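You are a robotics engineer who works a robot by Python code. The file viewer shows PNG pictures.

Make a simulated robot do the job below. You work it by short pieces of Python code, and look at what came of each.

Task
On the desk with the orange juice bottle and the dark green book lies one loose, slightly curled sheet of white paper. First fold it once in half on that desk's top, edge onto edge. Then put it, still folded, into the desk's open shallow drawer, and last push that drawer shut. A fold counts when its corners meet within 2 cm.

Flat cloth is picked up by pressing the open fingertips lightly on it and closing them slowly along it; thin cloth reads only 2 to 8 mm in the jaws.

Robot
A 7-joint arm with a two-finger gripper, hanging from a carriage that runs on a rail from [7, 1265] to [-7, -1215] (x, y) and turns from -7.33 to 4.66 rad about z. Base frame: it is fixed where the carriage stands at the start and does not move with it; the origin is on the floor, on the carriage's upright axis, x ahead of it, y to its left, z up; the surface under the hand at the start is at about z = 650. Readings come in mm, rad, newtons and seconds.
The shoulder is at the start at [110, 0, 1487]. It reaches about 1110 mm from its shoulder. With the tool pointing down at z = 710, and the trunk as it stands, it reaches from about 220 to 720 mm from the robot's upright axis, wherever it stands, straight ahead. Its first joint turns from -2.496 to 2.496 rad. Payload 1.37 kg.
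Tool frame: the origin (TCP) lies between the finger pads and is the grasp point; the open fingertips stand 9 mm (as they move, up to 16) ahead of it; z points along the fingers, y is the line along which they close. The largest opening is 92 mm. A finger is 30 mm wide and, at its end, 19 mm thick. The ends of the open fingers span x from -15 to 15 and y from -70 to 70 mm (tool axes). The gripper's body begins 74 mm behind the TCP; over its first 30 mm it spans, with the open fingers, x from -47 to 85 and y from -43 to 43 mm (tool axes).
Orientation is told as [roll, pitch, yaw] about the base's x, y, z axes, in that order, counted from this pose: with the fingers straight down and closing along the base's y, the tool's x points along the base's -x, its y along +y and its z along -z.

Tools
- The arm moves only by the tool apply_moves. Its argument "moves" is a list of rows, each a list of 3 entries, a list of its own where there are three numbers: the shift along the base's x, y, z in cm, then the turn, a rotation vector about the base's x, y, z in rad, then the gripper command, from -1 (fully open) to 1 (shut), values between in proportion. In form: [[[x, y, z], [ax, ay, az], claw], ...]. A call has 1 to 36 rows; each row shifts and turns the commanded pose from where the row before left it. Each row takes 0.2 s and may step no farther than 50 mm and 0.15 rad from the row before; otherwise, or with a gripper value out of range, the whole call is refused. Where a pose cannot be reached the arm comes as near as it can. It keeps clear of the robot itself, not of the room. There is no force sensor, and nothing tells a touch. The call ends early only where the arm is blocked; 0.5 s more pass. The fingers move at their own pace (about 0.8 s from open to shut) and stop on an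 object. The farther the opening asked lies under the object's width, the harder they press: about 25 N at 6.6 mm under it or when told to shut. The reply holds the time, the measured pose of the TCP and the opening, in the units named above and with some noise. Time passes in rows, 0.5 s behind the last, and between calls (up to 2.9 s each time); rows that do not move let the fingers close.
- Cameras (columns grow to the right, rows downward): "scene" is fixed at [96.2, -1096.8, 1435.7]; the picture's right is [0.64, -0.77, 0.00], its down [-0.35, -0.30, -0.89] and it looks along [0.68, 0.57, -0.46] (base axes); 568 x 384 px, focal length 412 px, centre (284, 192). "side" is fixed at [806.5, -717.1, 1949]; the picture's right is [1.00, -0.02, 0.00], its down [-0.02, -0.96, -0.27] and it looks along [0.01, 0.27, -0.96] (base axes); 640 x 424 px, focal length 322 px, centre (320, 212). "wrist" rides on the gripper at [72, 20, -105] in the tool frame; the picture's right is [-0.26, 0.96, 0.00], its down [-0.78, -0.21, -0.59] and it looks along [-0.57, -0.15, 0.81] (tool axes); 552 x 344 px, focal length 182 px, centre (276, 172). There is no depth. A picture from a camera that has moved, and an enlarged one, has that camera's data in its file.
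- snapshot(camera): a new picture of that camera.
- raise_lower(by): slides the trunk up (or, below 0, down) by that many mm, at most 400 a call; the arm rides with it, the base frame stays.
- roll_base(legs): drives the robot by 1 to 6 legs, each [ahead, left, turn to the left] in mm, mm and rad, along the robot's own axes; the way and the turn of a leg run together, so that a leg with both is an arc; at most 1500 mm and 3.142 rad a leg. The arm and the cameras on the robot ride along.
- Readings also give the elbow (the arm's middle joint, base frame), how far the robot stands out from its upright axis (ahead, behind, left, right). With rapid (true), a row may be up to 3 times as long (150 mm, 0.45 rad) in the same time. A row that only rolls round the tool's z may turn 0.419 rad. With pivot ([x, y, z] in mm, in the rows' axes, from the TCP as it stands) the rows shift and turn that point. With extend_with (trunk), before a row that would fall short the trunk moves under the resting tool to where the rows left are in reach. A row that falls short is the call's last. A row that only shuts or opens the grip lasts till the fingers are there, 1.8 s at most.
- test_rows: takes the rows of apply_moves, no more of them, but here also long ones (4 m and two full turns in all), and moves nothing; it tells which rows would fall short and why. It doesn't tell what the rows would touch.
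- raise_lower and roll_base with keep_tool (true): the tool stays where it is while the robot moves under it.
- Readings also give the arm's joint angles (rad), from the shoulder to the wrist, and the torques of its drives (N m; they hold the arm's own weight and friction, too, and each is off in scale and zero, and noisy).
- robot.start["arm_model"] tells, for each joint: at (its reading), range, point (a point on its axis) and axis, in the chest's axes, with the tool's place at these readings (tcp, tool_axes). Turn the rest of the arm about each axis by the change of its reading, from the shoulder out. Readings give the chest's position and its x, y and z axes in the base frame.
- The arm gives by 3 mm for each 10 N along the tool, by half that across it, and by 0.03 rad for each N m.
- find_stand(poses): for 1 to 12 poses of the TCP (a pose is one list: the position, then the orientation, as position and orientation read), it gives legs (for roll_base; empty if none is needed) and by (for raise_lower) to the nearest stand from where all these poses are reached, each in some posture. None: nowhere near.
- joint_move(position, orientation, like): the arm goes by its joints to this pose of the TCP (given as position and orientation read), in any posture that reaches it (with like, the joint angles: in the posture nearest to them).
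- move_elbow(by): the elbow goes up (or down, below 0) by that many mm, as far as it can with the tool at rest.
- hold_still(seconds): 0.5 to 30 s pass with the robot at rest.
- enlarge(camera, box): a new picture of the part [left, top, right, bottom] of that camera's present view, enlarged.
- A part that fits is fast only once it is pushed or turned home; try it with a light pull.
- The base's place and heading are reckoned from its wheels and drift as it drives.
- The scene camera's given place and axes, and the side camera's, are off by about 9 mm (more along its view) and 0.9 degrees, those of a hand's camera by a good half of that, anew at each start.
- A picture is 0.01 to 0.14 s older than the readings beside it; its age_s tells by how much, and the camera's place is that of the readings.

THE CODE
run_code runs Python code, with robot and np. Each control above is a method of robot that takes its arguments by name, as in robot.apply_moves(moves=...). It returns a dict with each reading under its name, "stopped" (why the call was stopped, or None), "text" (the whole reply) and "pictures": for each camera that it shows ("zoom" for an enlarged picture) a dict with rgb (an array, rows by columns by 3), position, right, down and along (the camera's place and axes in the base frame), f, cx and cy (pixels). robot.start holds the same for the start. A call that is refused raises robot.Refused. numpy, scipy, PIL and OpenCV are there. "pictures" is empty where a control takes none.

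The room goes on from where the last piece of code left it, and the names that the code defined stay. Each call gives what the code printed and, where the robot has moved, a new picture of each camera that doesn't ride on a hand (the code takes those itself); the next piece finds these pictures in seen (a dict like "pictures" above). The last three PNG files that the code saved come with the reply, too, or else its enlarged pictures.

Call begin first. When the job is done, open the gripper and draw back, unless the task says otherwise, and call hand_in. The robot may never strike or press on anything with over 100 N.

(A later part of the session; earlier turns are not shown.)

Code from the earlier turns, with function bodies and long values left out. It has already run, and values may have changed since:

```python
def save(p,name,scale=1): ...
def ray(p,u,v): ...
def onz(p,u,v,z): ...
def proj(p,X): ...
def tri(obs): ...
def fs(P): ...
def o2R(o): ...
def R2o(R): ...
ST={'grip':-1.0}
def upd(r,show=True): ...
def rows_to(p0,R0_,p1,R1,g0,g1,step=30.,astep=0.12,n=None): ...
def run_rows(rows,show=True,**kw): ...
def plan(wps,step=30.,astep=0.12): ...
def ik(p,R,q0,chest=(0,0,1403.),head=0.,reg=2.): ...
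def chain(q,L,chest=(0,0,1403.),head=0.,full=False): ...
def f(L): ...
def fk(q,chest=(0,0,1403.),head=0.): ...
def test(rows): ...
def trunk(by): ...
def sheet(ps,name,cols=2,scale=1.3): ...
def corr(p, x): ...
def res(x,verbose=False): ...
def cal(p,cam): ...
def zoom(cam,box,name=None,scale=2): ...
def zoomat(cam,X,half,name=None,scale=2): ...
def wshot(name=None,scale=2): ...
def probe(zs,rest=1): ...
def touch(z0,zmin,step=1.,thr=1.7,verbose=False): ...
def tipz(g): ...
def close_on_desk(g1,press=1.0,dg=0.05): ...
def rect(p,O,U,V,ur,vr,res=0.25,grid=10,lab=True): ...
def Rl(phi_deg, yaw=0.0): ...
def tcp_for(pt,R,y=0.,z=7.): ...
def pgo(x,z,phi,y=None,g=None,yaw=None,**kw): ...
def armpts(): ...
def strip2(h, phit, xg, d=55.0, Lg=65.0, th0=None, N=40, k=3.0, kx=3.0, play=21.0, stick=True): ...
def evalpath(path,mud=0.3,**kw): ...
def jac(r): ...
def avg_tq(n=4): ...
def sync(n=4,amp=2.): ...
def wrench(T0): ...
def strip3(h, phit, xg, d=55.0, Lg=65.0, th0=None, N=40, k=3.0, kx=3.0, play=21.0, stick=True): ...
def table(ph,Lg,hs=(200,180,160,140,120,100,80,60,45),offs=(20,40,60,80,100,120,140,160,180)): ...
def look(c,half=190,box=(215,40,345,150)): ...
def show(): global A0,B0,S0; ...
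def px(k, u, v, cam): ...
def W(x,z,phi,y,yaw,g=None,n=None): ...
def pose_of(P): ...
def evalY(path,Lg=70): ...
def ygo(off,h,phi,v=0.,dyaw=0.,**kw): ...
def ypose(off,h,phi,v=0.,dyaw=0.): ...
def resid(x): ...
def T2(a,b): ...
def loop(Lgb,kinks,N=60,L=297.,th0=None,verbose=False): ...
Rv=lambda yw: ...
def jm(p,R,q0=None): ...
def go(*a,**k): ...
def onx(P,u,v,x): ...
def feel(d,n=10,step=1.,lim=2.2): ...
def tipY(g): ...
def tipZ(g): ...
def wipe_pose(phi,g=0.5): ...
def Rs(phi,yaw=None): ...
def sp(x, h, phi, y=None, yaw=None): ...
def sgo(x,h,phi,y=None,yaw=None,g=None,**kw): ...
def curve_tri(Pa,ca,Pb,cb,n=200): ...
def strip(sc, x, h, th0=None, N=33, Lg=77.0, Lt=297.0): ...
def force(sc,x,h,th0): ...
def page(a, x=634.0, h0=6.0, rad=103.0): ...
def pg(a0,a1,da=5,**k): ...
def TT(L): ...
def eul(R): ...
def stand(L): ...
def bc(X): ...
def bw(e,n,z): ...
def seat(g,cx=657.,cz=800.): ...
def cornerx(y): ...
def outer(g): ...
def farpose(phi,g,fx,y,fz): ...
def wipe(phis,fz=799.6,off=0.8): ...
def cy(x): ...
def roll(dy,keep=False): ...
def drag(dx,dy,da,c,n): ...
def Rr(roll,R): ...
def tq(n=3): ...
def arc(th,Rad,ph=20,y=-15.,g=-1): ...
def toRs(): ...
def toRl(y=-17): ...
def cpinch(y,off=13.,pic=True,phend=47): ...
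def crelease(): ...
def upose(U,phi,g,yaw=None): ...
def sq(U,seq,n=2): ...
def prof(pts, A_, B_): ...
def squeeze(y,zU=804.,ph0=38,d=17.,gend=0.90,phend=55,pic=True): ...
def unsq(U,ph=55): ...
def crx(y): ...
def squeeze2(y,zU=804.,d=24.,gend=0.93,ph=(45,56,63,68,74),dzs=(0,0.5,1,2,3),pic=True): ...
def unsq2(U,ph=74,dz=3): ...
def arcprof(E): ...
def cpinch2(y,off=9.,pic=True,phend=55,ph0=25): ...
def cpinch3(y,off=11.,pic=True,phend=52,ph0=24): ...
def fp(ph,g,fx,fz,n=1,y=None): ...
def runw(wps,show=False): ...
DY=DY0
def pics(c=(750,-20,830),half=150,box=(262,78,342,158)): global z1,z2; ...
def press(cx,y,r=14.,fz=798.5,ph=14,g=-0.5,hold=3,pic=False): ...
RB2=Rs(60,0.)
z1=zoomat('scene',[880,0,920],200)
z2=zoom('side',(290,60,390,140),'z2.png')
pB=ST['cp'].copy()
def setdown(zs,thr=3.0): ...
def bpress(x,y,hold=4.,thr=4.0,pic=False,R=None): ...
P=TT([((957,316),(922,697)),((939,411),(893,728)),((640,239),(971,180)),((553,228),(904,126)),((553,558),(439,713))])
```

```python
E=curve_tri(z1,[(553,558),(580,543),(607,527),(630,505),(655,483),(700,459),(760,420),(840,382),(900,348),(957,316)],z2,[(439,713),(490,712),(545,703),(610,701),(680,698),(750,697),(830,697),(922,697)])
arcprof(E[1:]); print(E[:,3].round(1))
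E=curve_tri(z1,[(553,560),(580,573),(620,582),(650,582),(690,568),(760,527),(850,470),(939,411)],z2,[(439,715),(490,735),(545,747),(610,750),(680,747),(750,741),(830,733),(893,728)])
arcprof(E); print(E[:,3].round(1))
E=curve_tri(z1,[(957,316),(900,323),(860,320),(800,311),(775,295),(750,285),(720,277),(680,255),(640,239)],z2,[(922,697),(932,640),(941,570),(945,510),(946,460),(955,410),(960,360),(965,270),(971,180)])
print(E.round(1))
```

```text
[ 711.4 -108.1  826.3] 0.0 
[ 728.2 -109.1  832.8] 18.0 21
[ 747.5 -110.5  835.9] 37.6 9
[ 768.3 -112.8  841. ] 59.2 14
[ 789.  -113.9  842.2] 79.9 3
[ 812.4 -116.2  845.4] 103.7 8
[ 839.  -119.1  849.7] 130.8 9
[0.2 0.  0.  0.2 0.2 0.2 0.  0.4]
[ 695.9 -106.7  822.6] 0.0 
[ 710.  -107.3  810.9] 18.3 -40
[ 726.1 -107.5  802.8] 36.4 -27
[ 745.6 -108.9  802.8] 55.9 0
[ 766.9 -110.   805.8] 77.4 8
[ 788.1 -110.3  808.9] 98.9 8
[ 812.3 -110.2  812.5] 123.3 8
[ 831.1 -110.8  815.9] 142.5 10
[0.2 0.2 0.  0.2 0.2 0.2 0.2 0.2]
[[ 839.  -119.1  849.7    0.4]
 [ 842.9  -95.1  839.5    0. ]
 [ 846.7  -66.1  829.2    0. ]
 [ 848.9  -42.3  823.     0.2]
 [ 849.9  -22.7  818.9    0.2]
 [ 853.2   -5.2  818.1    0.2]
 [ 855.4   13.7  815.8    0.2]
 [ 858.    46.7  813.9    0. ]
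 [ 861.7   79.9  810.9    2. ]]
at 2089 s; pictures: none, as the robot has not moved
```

```python
bpress(706,-84,hold=10,pic=True,thr=6.0)
look([760,0,850],150,(265,75,355,155))
bpress(707,-45,hold=10,pic=True,thr=6.0)
go([640,-88,pB[2]+120],show=False)
look([760,0,850],150,(265,75,355,155)); show()
pics((770,-10,820),120,(272,85,337,150))
```

```text
706 -84 -4.4 [707.  -83.2 936.2] [ -0.01 -16.67   0.57 -18.75  -0.09  -6.29  -0.05]
707 -45 -5.6 [708.3 -43.7 934.5] [  0.24 -19.7   -0.09 -23.6   -0.04  -7.45   0.02]
at 2131 s; pictures: scene, side, c.png, z1.png, z2.png
```

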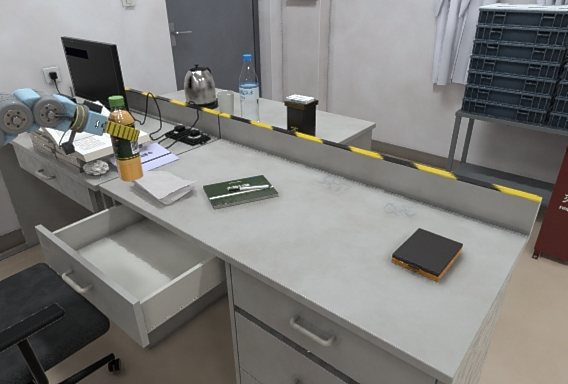

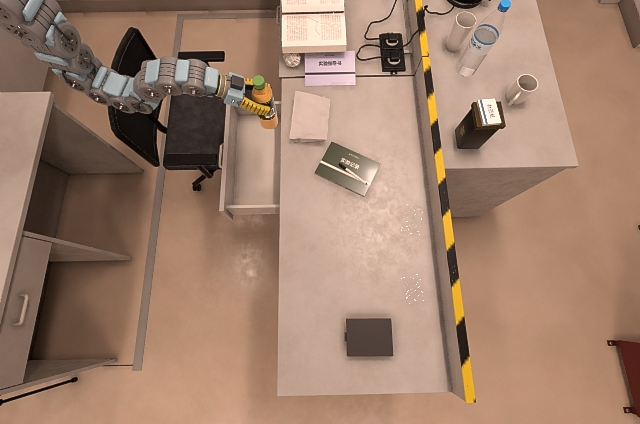

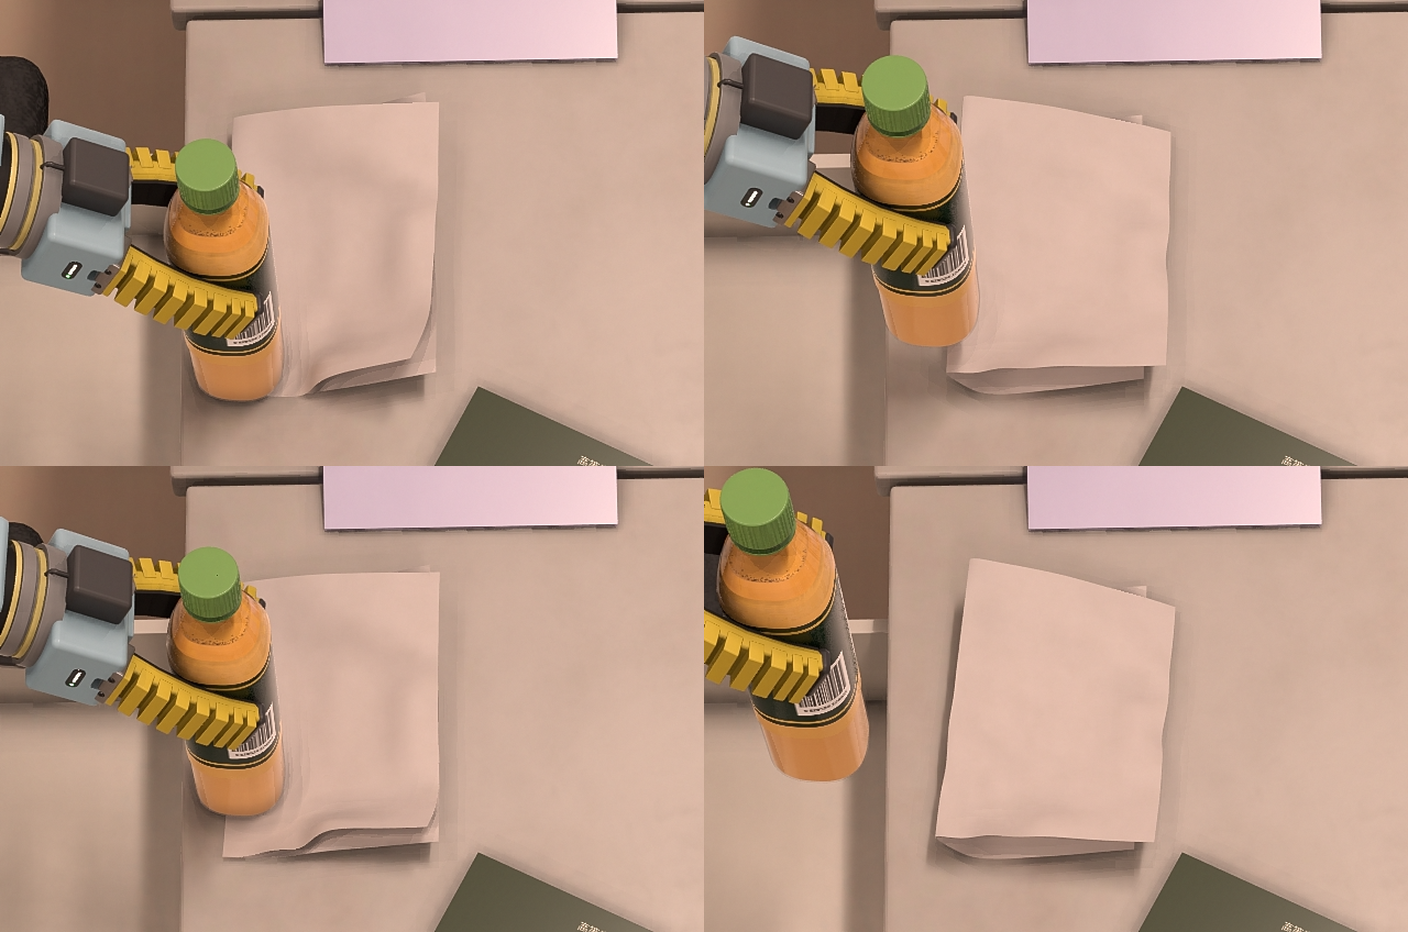

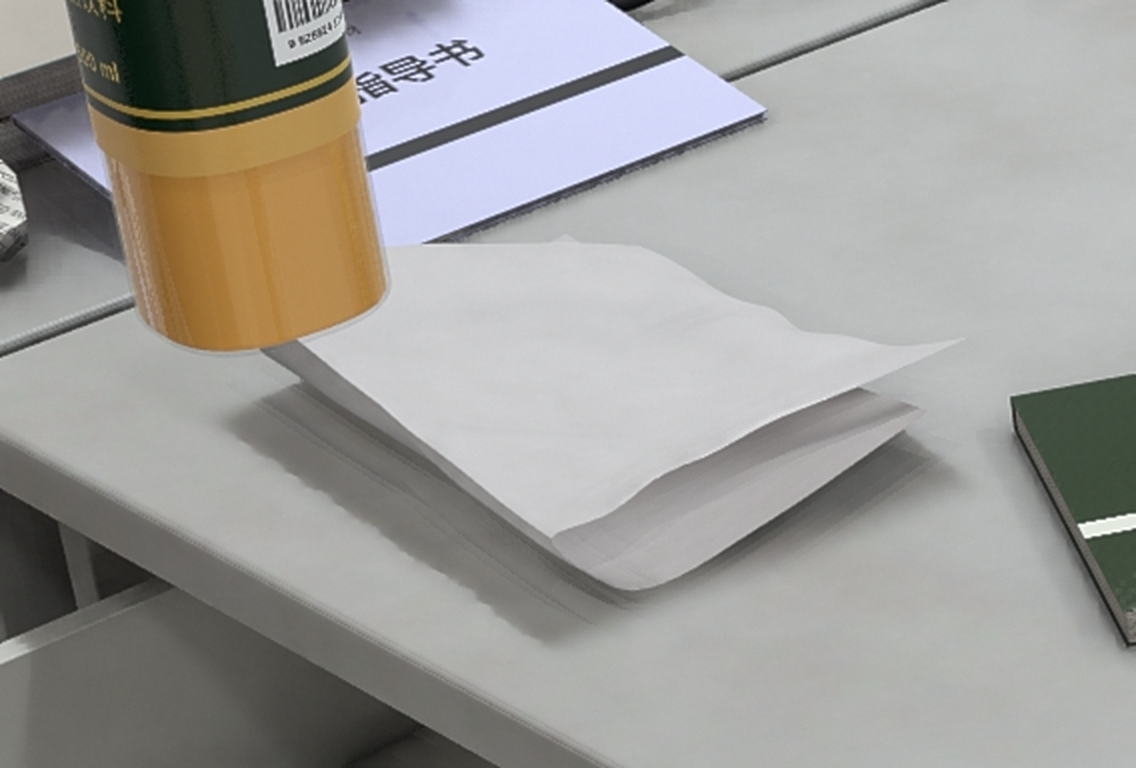

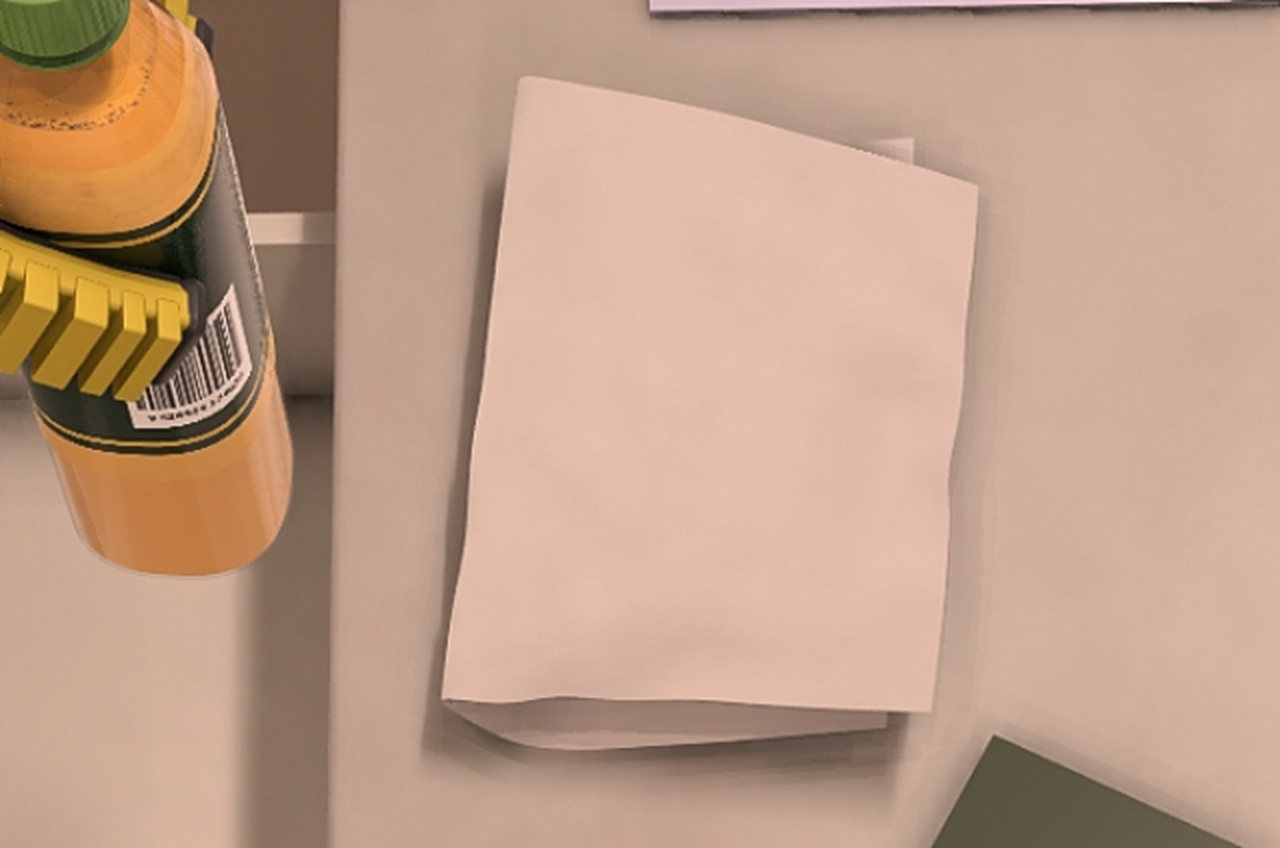

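```python
P=TT([((966,338),(932,711)),((921,409),(885,727)),((643,246),(978,185)),((566,235),(914,138)),((552,538),(442,698))])
print(np.linalg.norm(P[0]-P[1]),np.linalg.norm(P[2]-P[3]))
E=curve_tri(z1,[(552,538),(580,526),(610,512),(640,488),(665,473),(710,455),(770,421),(840,391),(900,366),(966,338)],z2,[(442,698),(500,702),(555,697),(620,699),(690,700),(760,705),(840,710),(932,711)])
arcprof(E); print(E[:,3].round(1))
E=curve_tri(z1,[(552,540),(580,564),(612,585),(635,590),(665,580),(720,550),(780,508),(850,460),(921,409)],z2,[(442,699),(490,729),(540,746),(610,749),(680,745),(750,738),(820,733),(885,727)])
arcprof(E); print(E[:,3].round(1))
```

```text
[[ 841.9 -118.7  840.9    0.8]
 [ 828.  -111.5  819.4    2.2]
 [ 863.8   81.2  807.     1. ]
 [ 843.6   93.8  814.8    0. ]
 [ 697.5 -104.6  828.8    0.4]]
26.59511233290808 25.052744360648322
[ 697.5 -104.6  828.8] 0.0 
[ 714.6 -106.8  829.9] 17.3 4
[ 731.2 -107.9  834.3] 34.5 15
[ 750.5 -109.6  835.2] 53.9 3
[ 771.2 -112.5  839. ] 75.1 10
[ 791.8 -115.6  840.6] 96.0 4
[ 815.2 -118.3  841.5] 119.6 2
[ 841.9 -118.7  840.9] 146.3 -1
[0.4 0.  0.2 0.  0.2 0.  0.2 0.8]
[ 697.4 -104.5  828.2] 0.0 
[ 710.1 -105.3  810.7] 21.6 -54
[ 724.4 -106.3  801.3] 38.8 -33
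[ 745.7 -108.9  803.1] 60.3 5
[ 767.  -110.5  807.8] 82.2 12
[ 788.2 -111.2  812.3] 103.9 12
[ 809.2 -112.9  817.7] 125.6 14
[ 828.  -111.5  819.4] 144.5 5
[0.4 0.  0.  0.  0.2 0.  0.2 2.2]
at 2131 s; pictures: none, as the robot has not moved
```

```python
go([760,-30,pB[2]+110],show=False)
go([925,15,pB[2]+100],step=18,show=False)
go([925,15,pB[2]+8],step=12)
setdown(pB[2]+np.array([4,2,0.5,-1,-2,-3,-4,-5]),2.6)
look([900,0,880],200,(280,65,380,150)); show()
```

```text
t 2138.0 p [925.6, 16.4, 944.0] o [0.003, -1.045, -0.007] w 61.7 q [-0.068, 0.253, -0.014, 0.188, -0.145, -0.157, 0.147] elb [484.2, 3.6, 1100.0] stopped None
941.0 [925.   15.3 941.3] [ 0.09 -0.21 -0.06 -0.06  0.01  0.04  0.01]
939.0 [925.8  15.8 939. ] [ 0.33  0.4  -0.28  0.67  0.08  0.01 -0.04]
937.5 [925.6  14.7 938.2] [ 0.23  0.29 -0.18 -0.44  0.08  0.14 -0.03]
936.0 [925.2  16.3 936.3] [-0.24  0.27  0.17  0.33 -0.07  0.1   0.02]
935.0 [924.4  16.  935.1] [ 0.51 -0.83 -0.01 -0.54  0.05  0.2  -0.04]
934.0 [925.2  15.8 935.5] [-0.19 -4.13  0.57 -3.25 -0.06 -0.83 -0.02]
933.0 [925.2  15.9 935.5] [ 0.16 -9.72 -0.06 -7.97  0.12 -2.49 -0.03]
932.0 [925.6  16.  935.5] [ -0.06 -16.82  -0.8  -14.46   0.2   -4.25  -0.03]
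at 2143 s; pictures: scene, side, a.png, b.png, c.png
```

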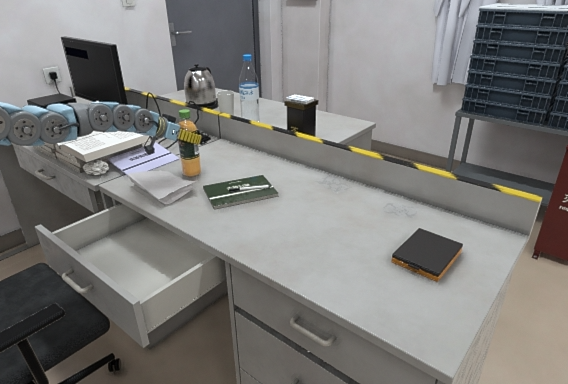

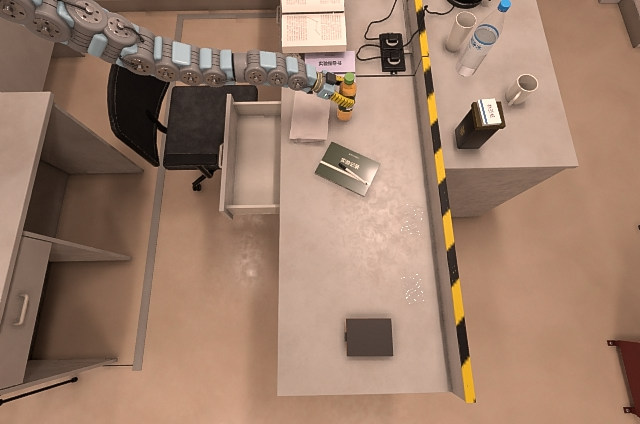

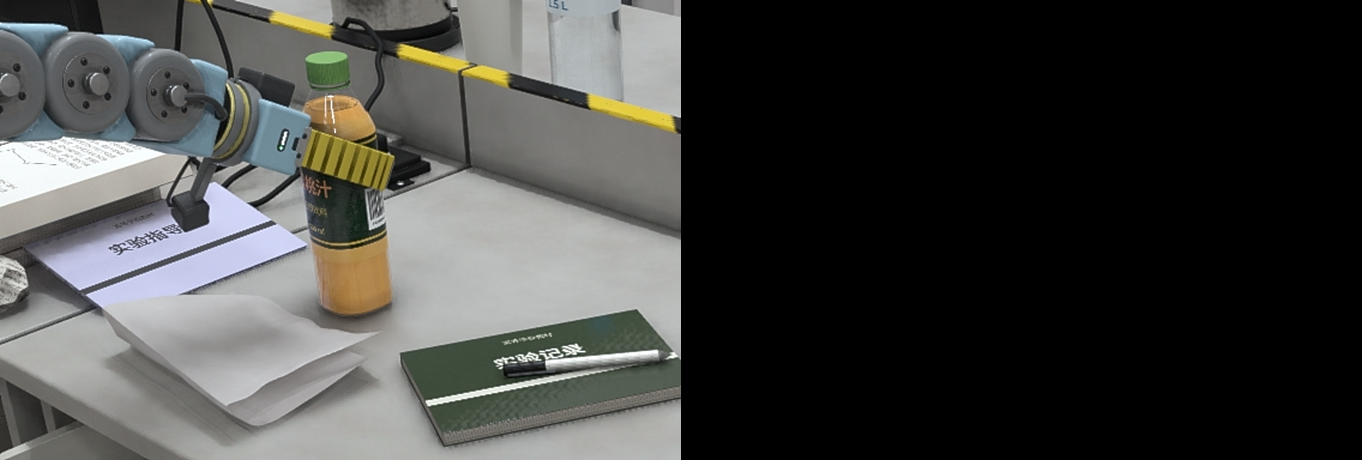

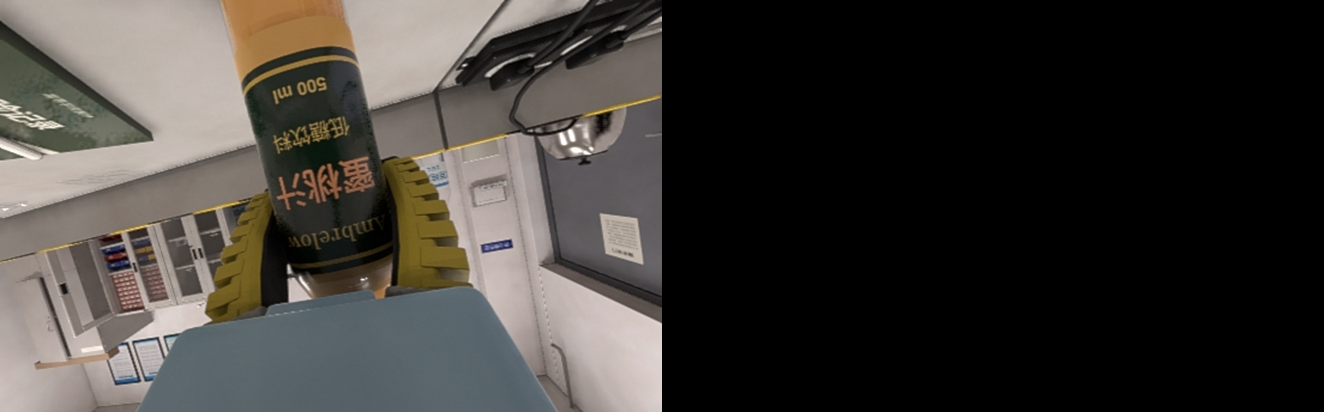

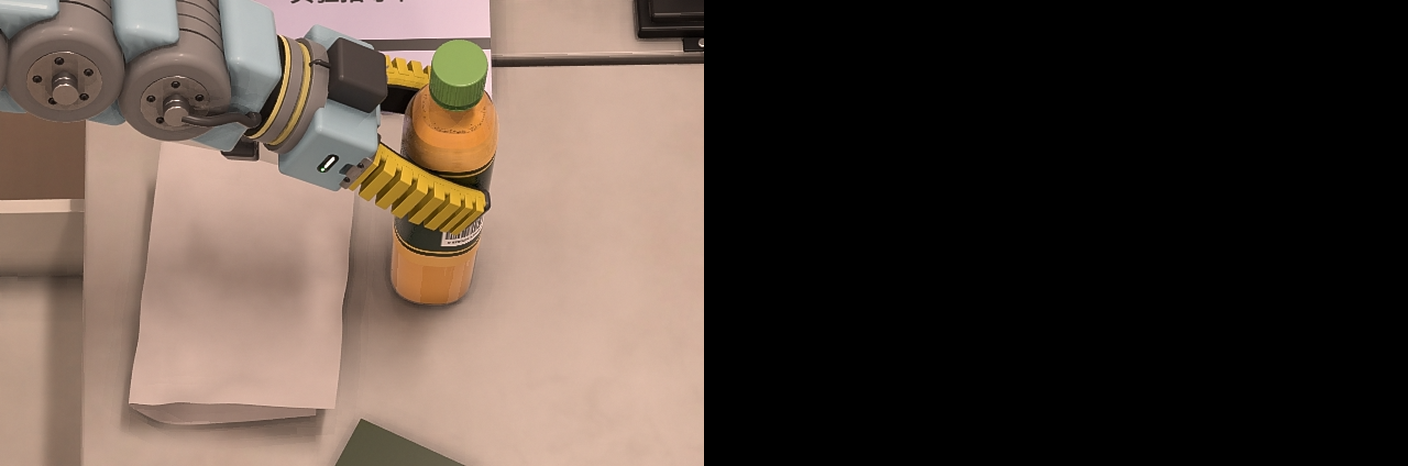

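```python
go(ST['cp']+[0,0,1.2],n=1,show=False)
for g in (-0.3,-0.55,-1): go(None,g=g,n=2,show=False)
go(ST['cp']+[-110,0,25],step=15,show=False)
go([640,-17,975],Rs(58,DY),show=False)
print(ST['r']['chest position'])
toRl(-5)
go([670,90,900],Rl(50,-0.25),show=False)
go([700,110,880],Rl(50,-0.35),step=15)
w1=wshot('w1.png',2.4)
pics((770,-10,820),120,(272,85,337,150))
```

```text
[0.4, -18.5, 1456.9]
like [-0.1  -0.12 -0.01  0.63 -0.08 -0.41  1.62] 0.01
t 2156.0 p [570.0, -4.6, 974.2] o [0.957, -0.002, -1.576] w 40.1 q [-0.108, -0.117, -0.051, 0.634, -0.106, -0.408, 1.559] elb [155.6, -0.5, 1022.1] stopped None
sync [-0.125 -0.475  0.275] [0.377 0.715 0.554] [0. 0. 0.]
t 2160.7 p [700.9, 109.2, 882.1] o [0.881, 0.002, -1.92] w 40.1 q [-0.274, 0.073, -0.213, 0.379, -0.972, -0.344, 2.306] elb [293.8, 129.1, 1032.8] stopped None
at 2161 s; pictures: scene, side, w1.png, z1.png, z2.png
```

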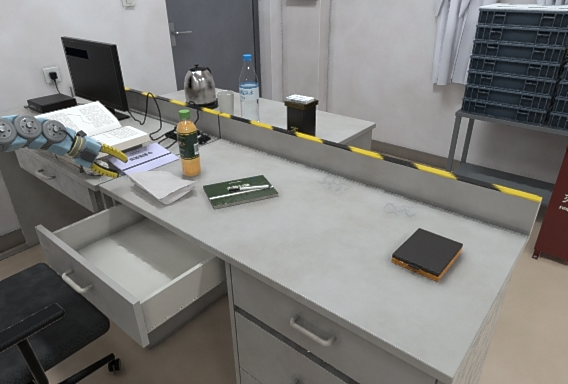

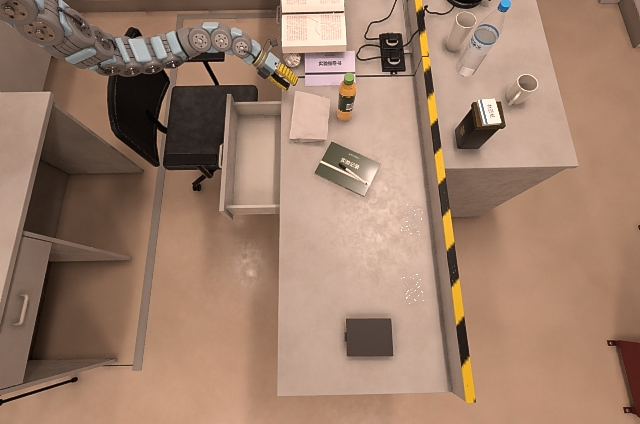

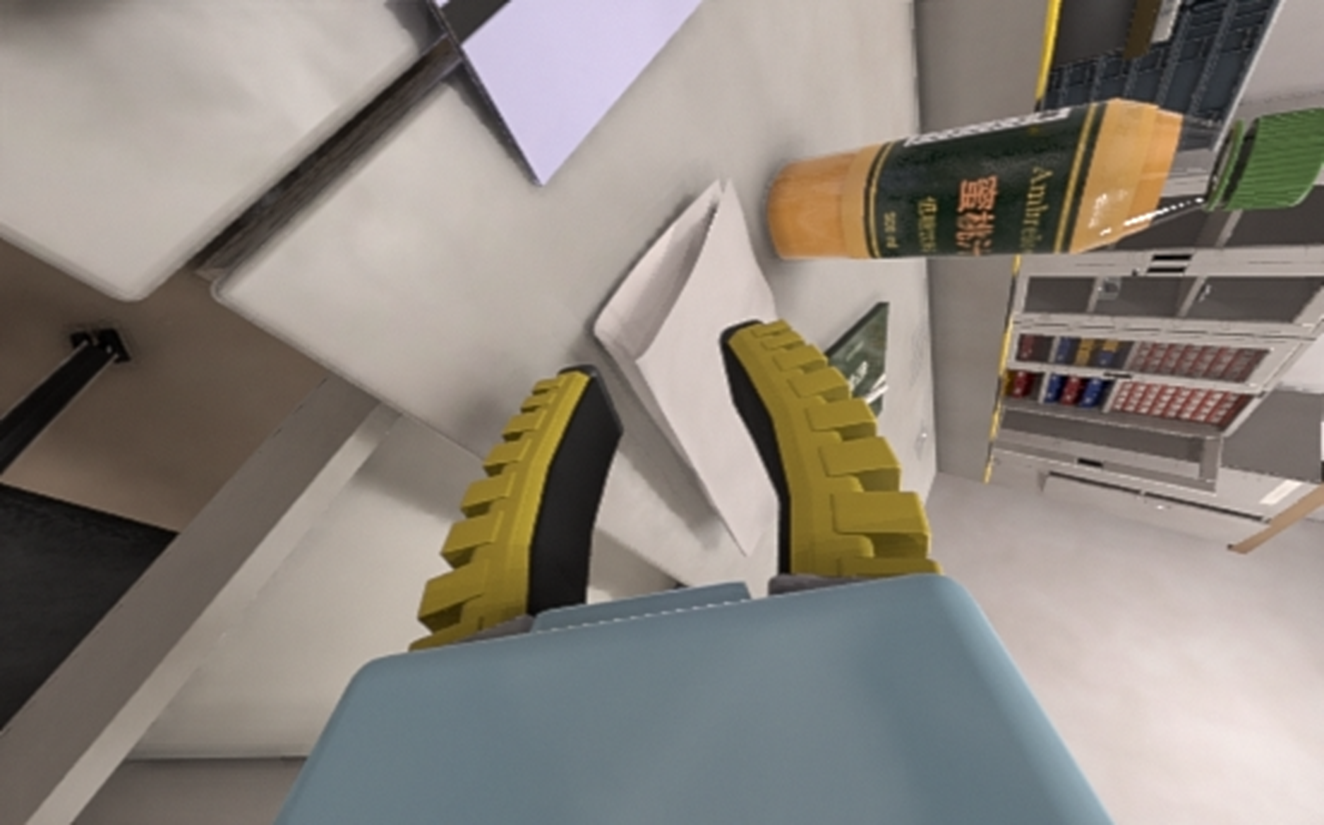

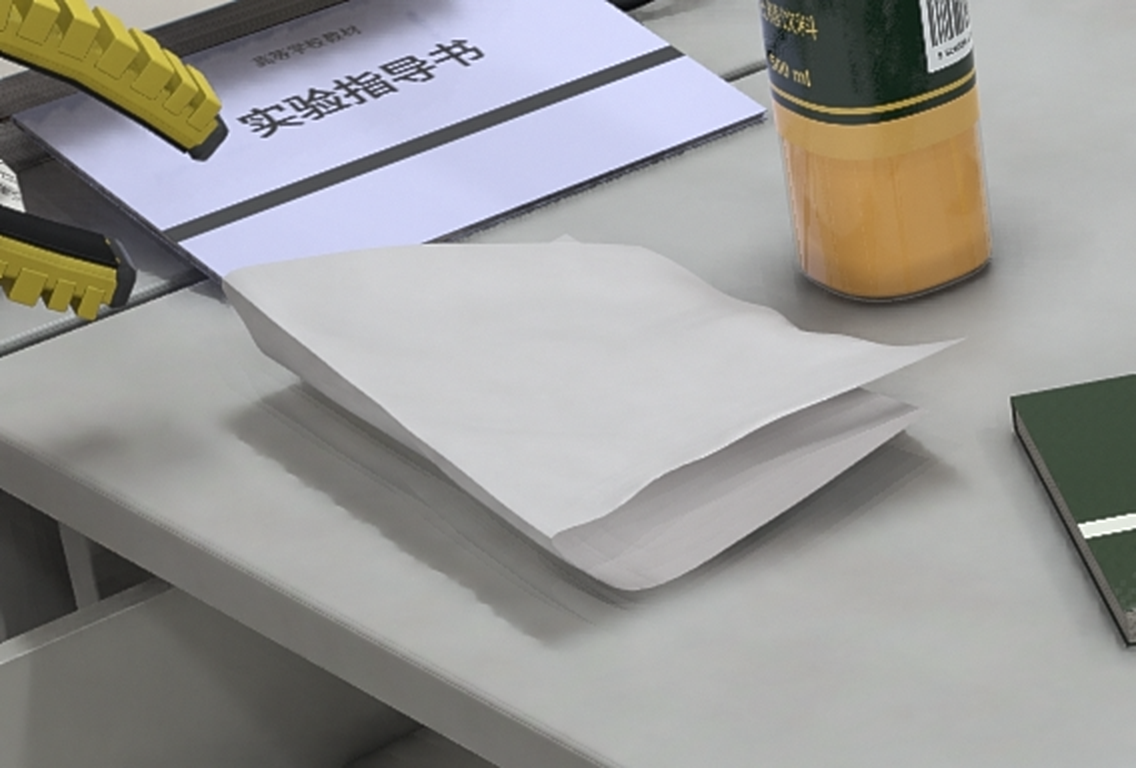

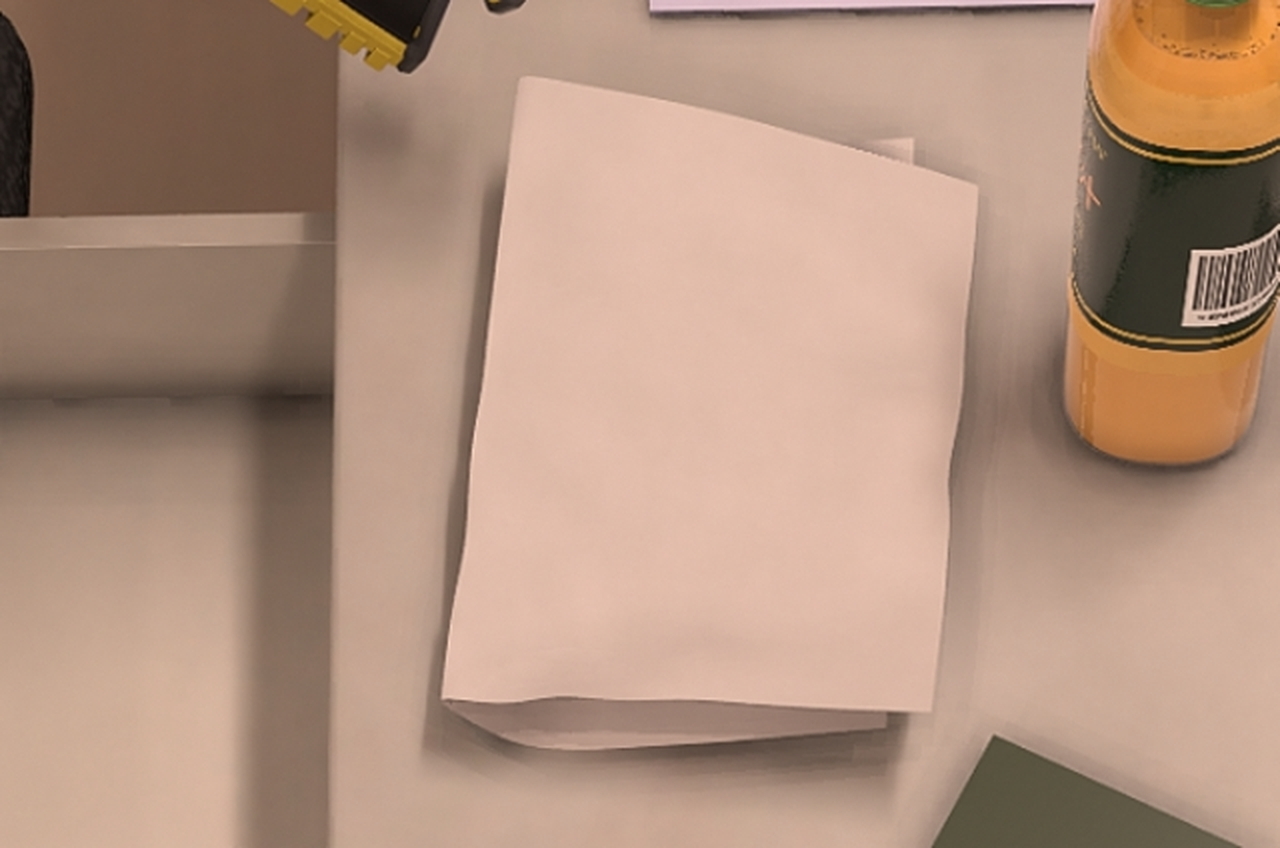

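```python
wz=cal(robot.enlarge(camera='wrist',box=[225.,60.,335.,180.])['pictures']['zoom'],'wrist'); save(wz,'w2.png',2)
P=TT([((222,280),(521,77)),((552,538),(442,698))])
E=curve_tri(z1,[(222,280),(300,338),(380,405),(420,442),(552,538)],z2,[(521,77),(502,200),(486,350),(470,470),(458,580),(442,698)]); print(E.round(1))
```

```text
[[ 722.6   99.7  841.6    0.4]
 [ 697.5 -104.6  828.8    0.4]]
[[ 722.7   99.7  841.2    0.2]
 [ 716.6   56.9  840.9    0.2]
 [ 711.2    8.2  836.     0.2]
 [ 705.9  -30.   831.8    0.2]
 [ 702.3  -66.   829.8    0.2]
 [ 697.3 -104.5  829.2    0.2]]
at 2161 s; pictures: w2.png
```

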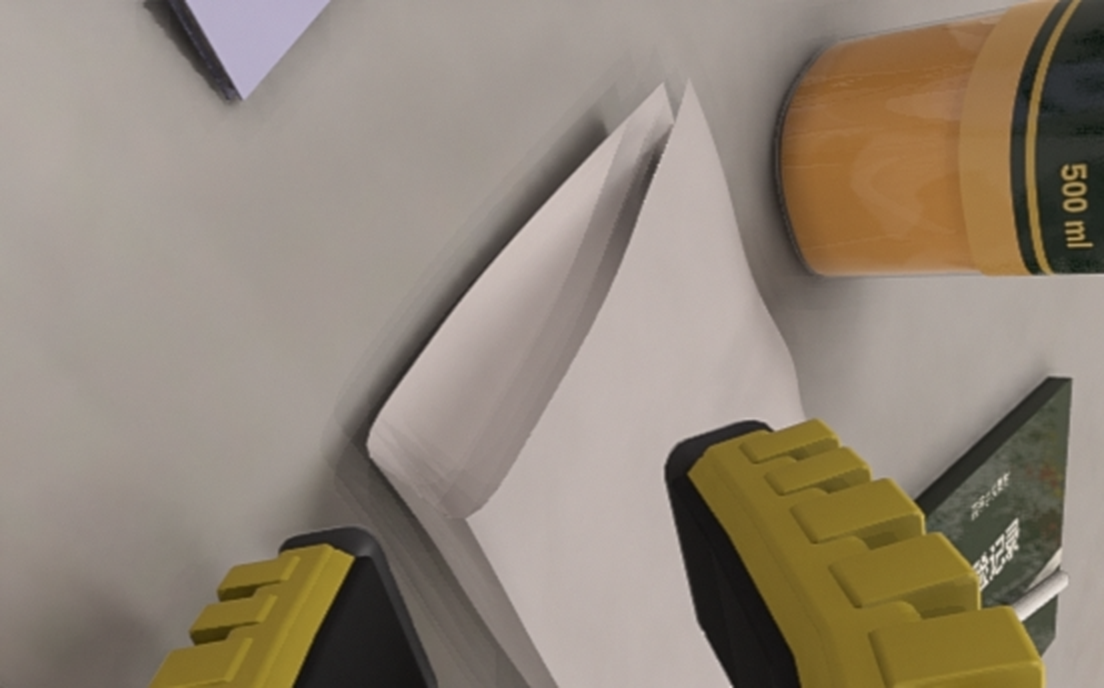

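```python
def onplane(p,u,v,P0,n):
    o,d=ray(p,u/2,v/2); return o+d*((np.array(P0)-o)@n)/(d@n)
def profp(p,pts,A_,B_):
    t=np.array(B_)[:2]-np.array(A_)[:2]; n=np.array([-t[1],t[0],0.]); n/=np.linalg.norm(n)
    E=np.array([np.r_[onplane(p,u,v,A_,n),0] for u,v in pts]); arcprof(E); return E
profp(wz,[(467,519),(445,516),(410,490),(372,458),(367,435),(385,405),(440,323),(500,252),(580,165),(665,83)],[722.6,99.7],[843.6,93.8]) if False else None
_=profp(wz,[(467,519),(445,516),(410,490),(372,458),(367,435),(385,405),(440,323),(500,252),(580,165),(665,83)],[722.6,99.7,0],[843.6,93.8,0])
print()
_=profp(wz,[(467,519),(492,497),(540,412),(590,310),(635,208),(688,78)],[722.6,99.7,0],[863.8,81.2,0])
```

```text
[722.3  99.7 845.9] 0.0 
[722.2  99.7 840.8] 5.0 -92
[726.2  99.5 828.9] 17.7 -71
[732.   99.2 813.6] 34.0 -69
[737.2  99.  807.6] 41.9 -49
[745.   98.6 806.3] 49.9 -10
[767.8  97.5 804. ] 72.8 -6
[789.1  96.5 805.6] 94.2 4
[816.6  95.1 809.8] 122.0 9
[843.3  93.8 816.9] 149.7 15

[722.3  99.7 845.9] 0.0 
[727.6  99.  847.4] 5.6 16
[748.   96.4 843.1] 26.5 -12
[776.1  92.7 835.3] 56.0 -15
[810.   88.2 824.7] 91.8 -17
[865.2  81.  806. ] 150.5 -19
at 2161 s; pictures: none, as the robot has not moved
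```

```python
def cpose(c,ph,g,yaw):
    R=Rl(ph,yaw); return np.array(c,float)-R[:,2]*tipZ(g),R
def cw(c,ph,g,yaw,n=1): return (*cpose(c,ph,g,yaw),g,n)
go([640,20,900],Rl(52,-0.12),show=False)
C=np.array([724.5,-7,826.]); R=Rl(55,-0.12); a=R[:,2]
runw([cw(C-a*60,55,0.45,-0.12,None)]); runw([cw(C-a*25,55,0.45,-0.12,4)])
look([740,-10,830],130,(262,80,342,155))
t0=np.array(ST['r']['joint torques'])
runw([cw(C,55,0.45,-0.12,5)],True); print((np.array(ST['r']['joint torques'])-t0).round(2))
look([740,-10,830],130,(262,80,342,155))
runw([cw(C,55,0.6,-0.12,1),cw(C,55,0.72,-0.12,1),cw(C,55,0.83,-0.12,2)],True)
look([740,-10,830],130,(262,80,342,155)); show()
```

```text
t 2165.6 p [713.1, -7.1, 833.4] o [0.958, 0.004, -1.695] w 26.4 q [-0.044, 0.031, -0.07, 0.379, -0.337, -0.222, 1.815] elb [280.2, 15.4, 989.5] stopped None
[-0.78  1.56  0.46 -0.79  0.1   0.31 -0.09]
t 2166.9 p [716.8, -5.5, 831.5] o [0.963, 0.001, -1.695] w 5.3 q [-0.038, 0.035, -0.072, 0.372, -0.347, -0.216, 1.822] elb [282.9, 17.0, 990.5] stopped None
at 2167 s; pictures: scene, side, a.png, b.png, c.png
```

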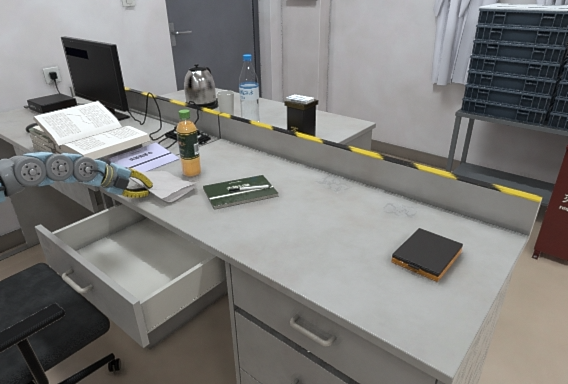

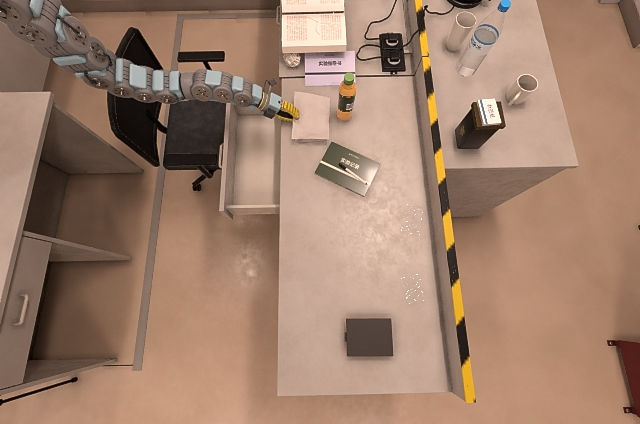

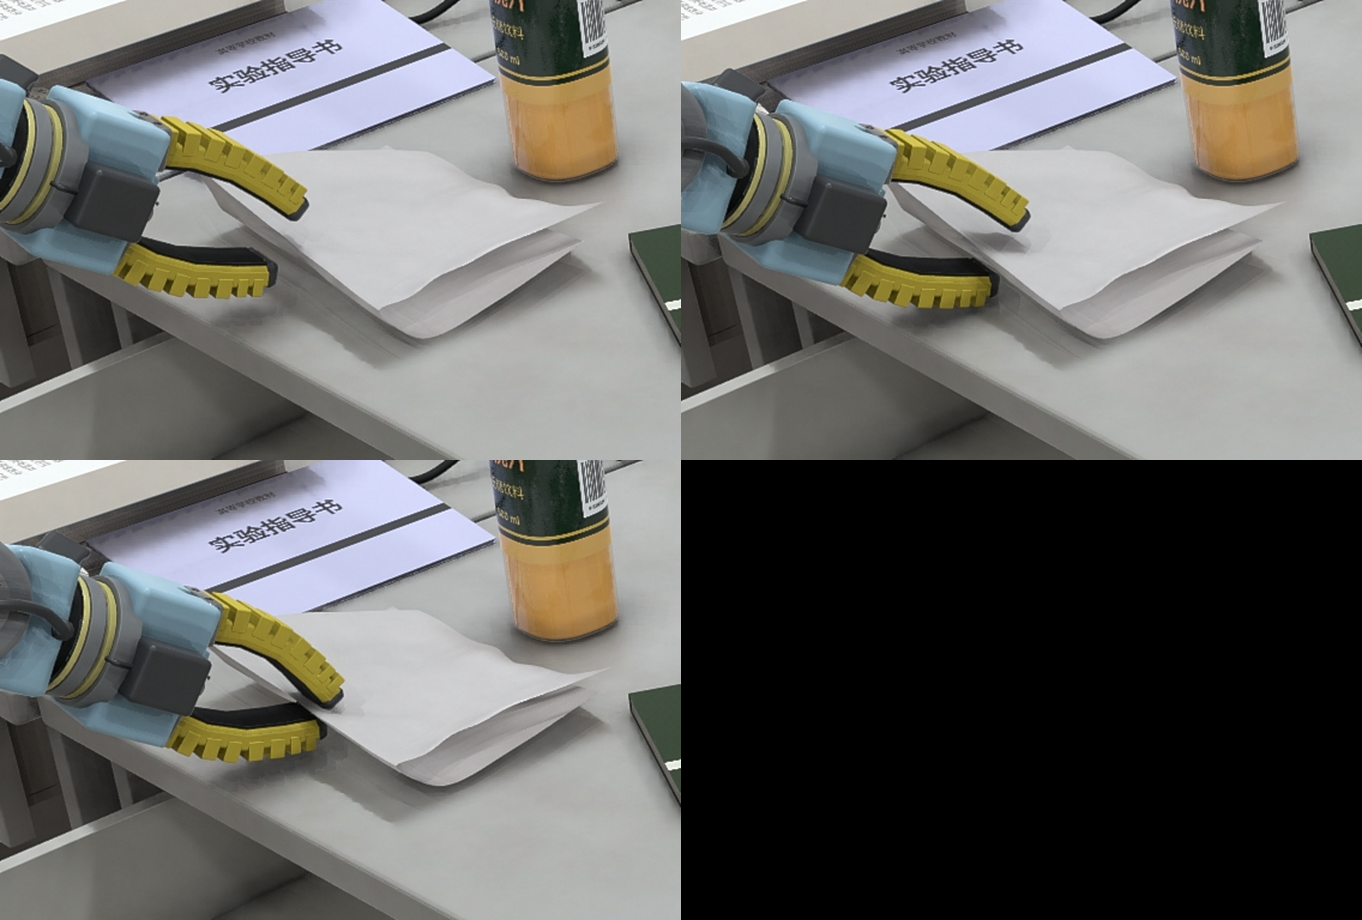

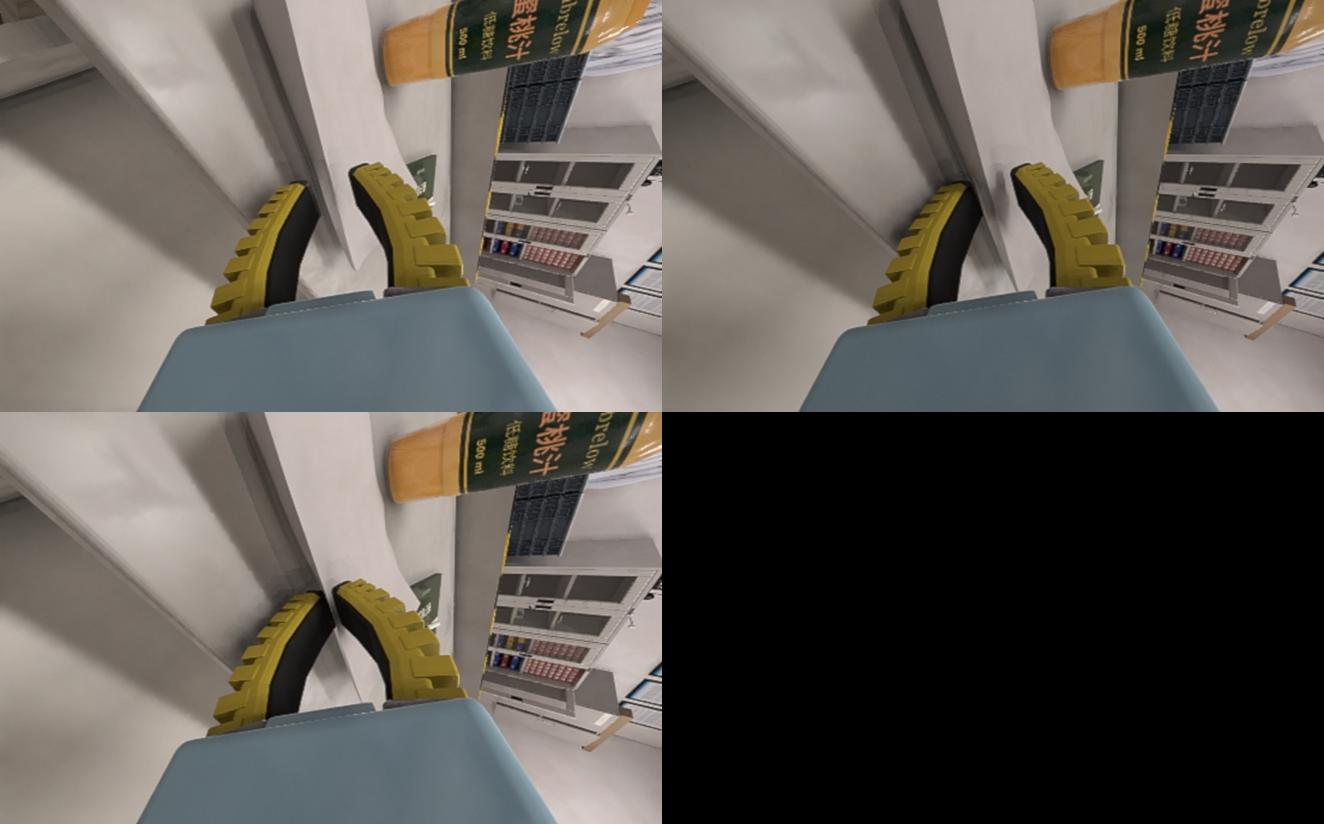

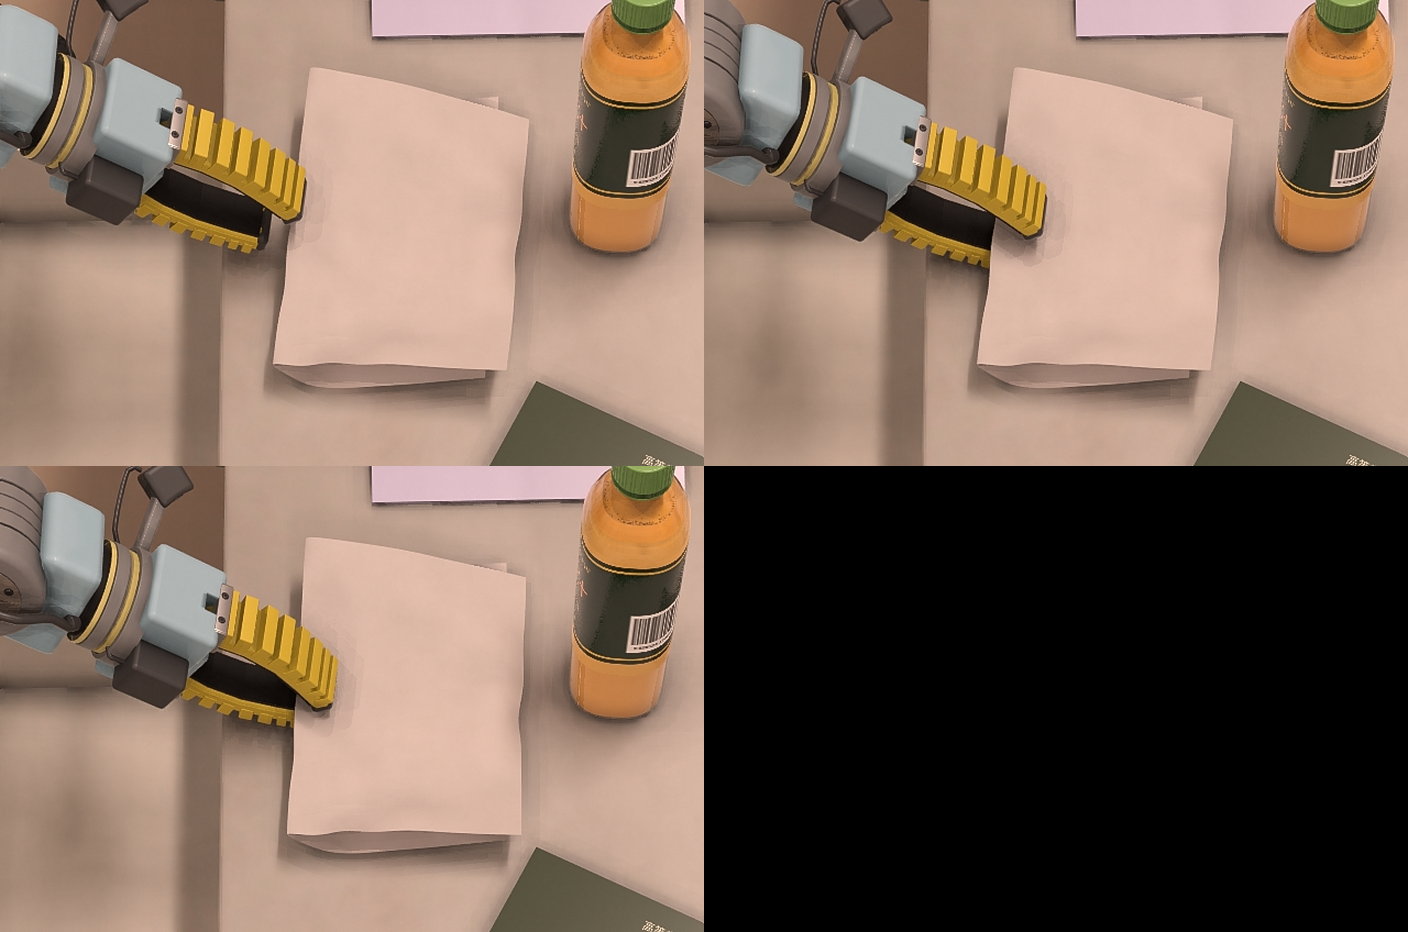

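```python
GH=0.83
runw([cw([715,-9,832],55,GH,-0.10,3),cw([640,-15,832],55,GH,-0.07,6)],True)
look([680,-15,815],130,(235,80,315,155))
runw([cw([570,-17,832],55,GH,-0.07,8)],True)
look([640,-15,815],130,(225,80,305,155)); show()
pics((630,-20,810),120,(228,85,298,155))
```

```text
t 2169.5 p [633.0, -14.9, 838.4] o [0.965, -0.002, -1.642] w 5.3 q [-0.079, -0.051, -0.021, 0.456, -0.187, -0.239, 1.745] elb [198.7, -6.0, 982.8] stopped None
t 2171.6 p [561.3, -16.7, 837.3] o [0.963, 0.0, -1.642] w 5.3 q [-0.091, -0.119, -0.023, 0.503, -0.195, -0.234, 1.754] elb [131.6, -9.7, 979.2] stopped None
at 2172 s; pictures: scene, side, c.png, z1.png, z2.png
```

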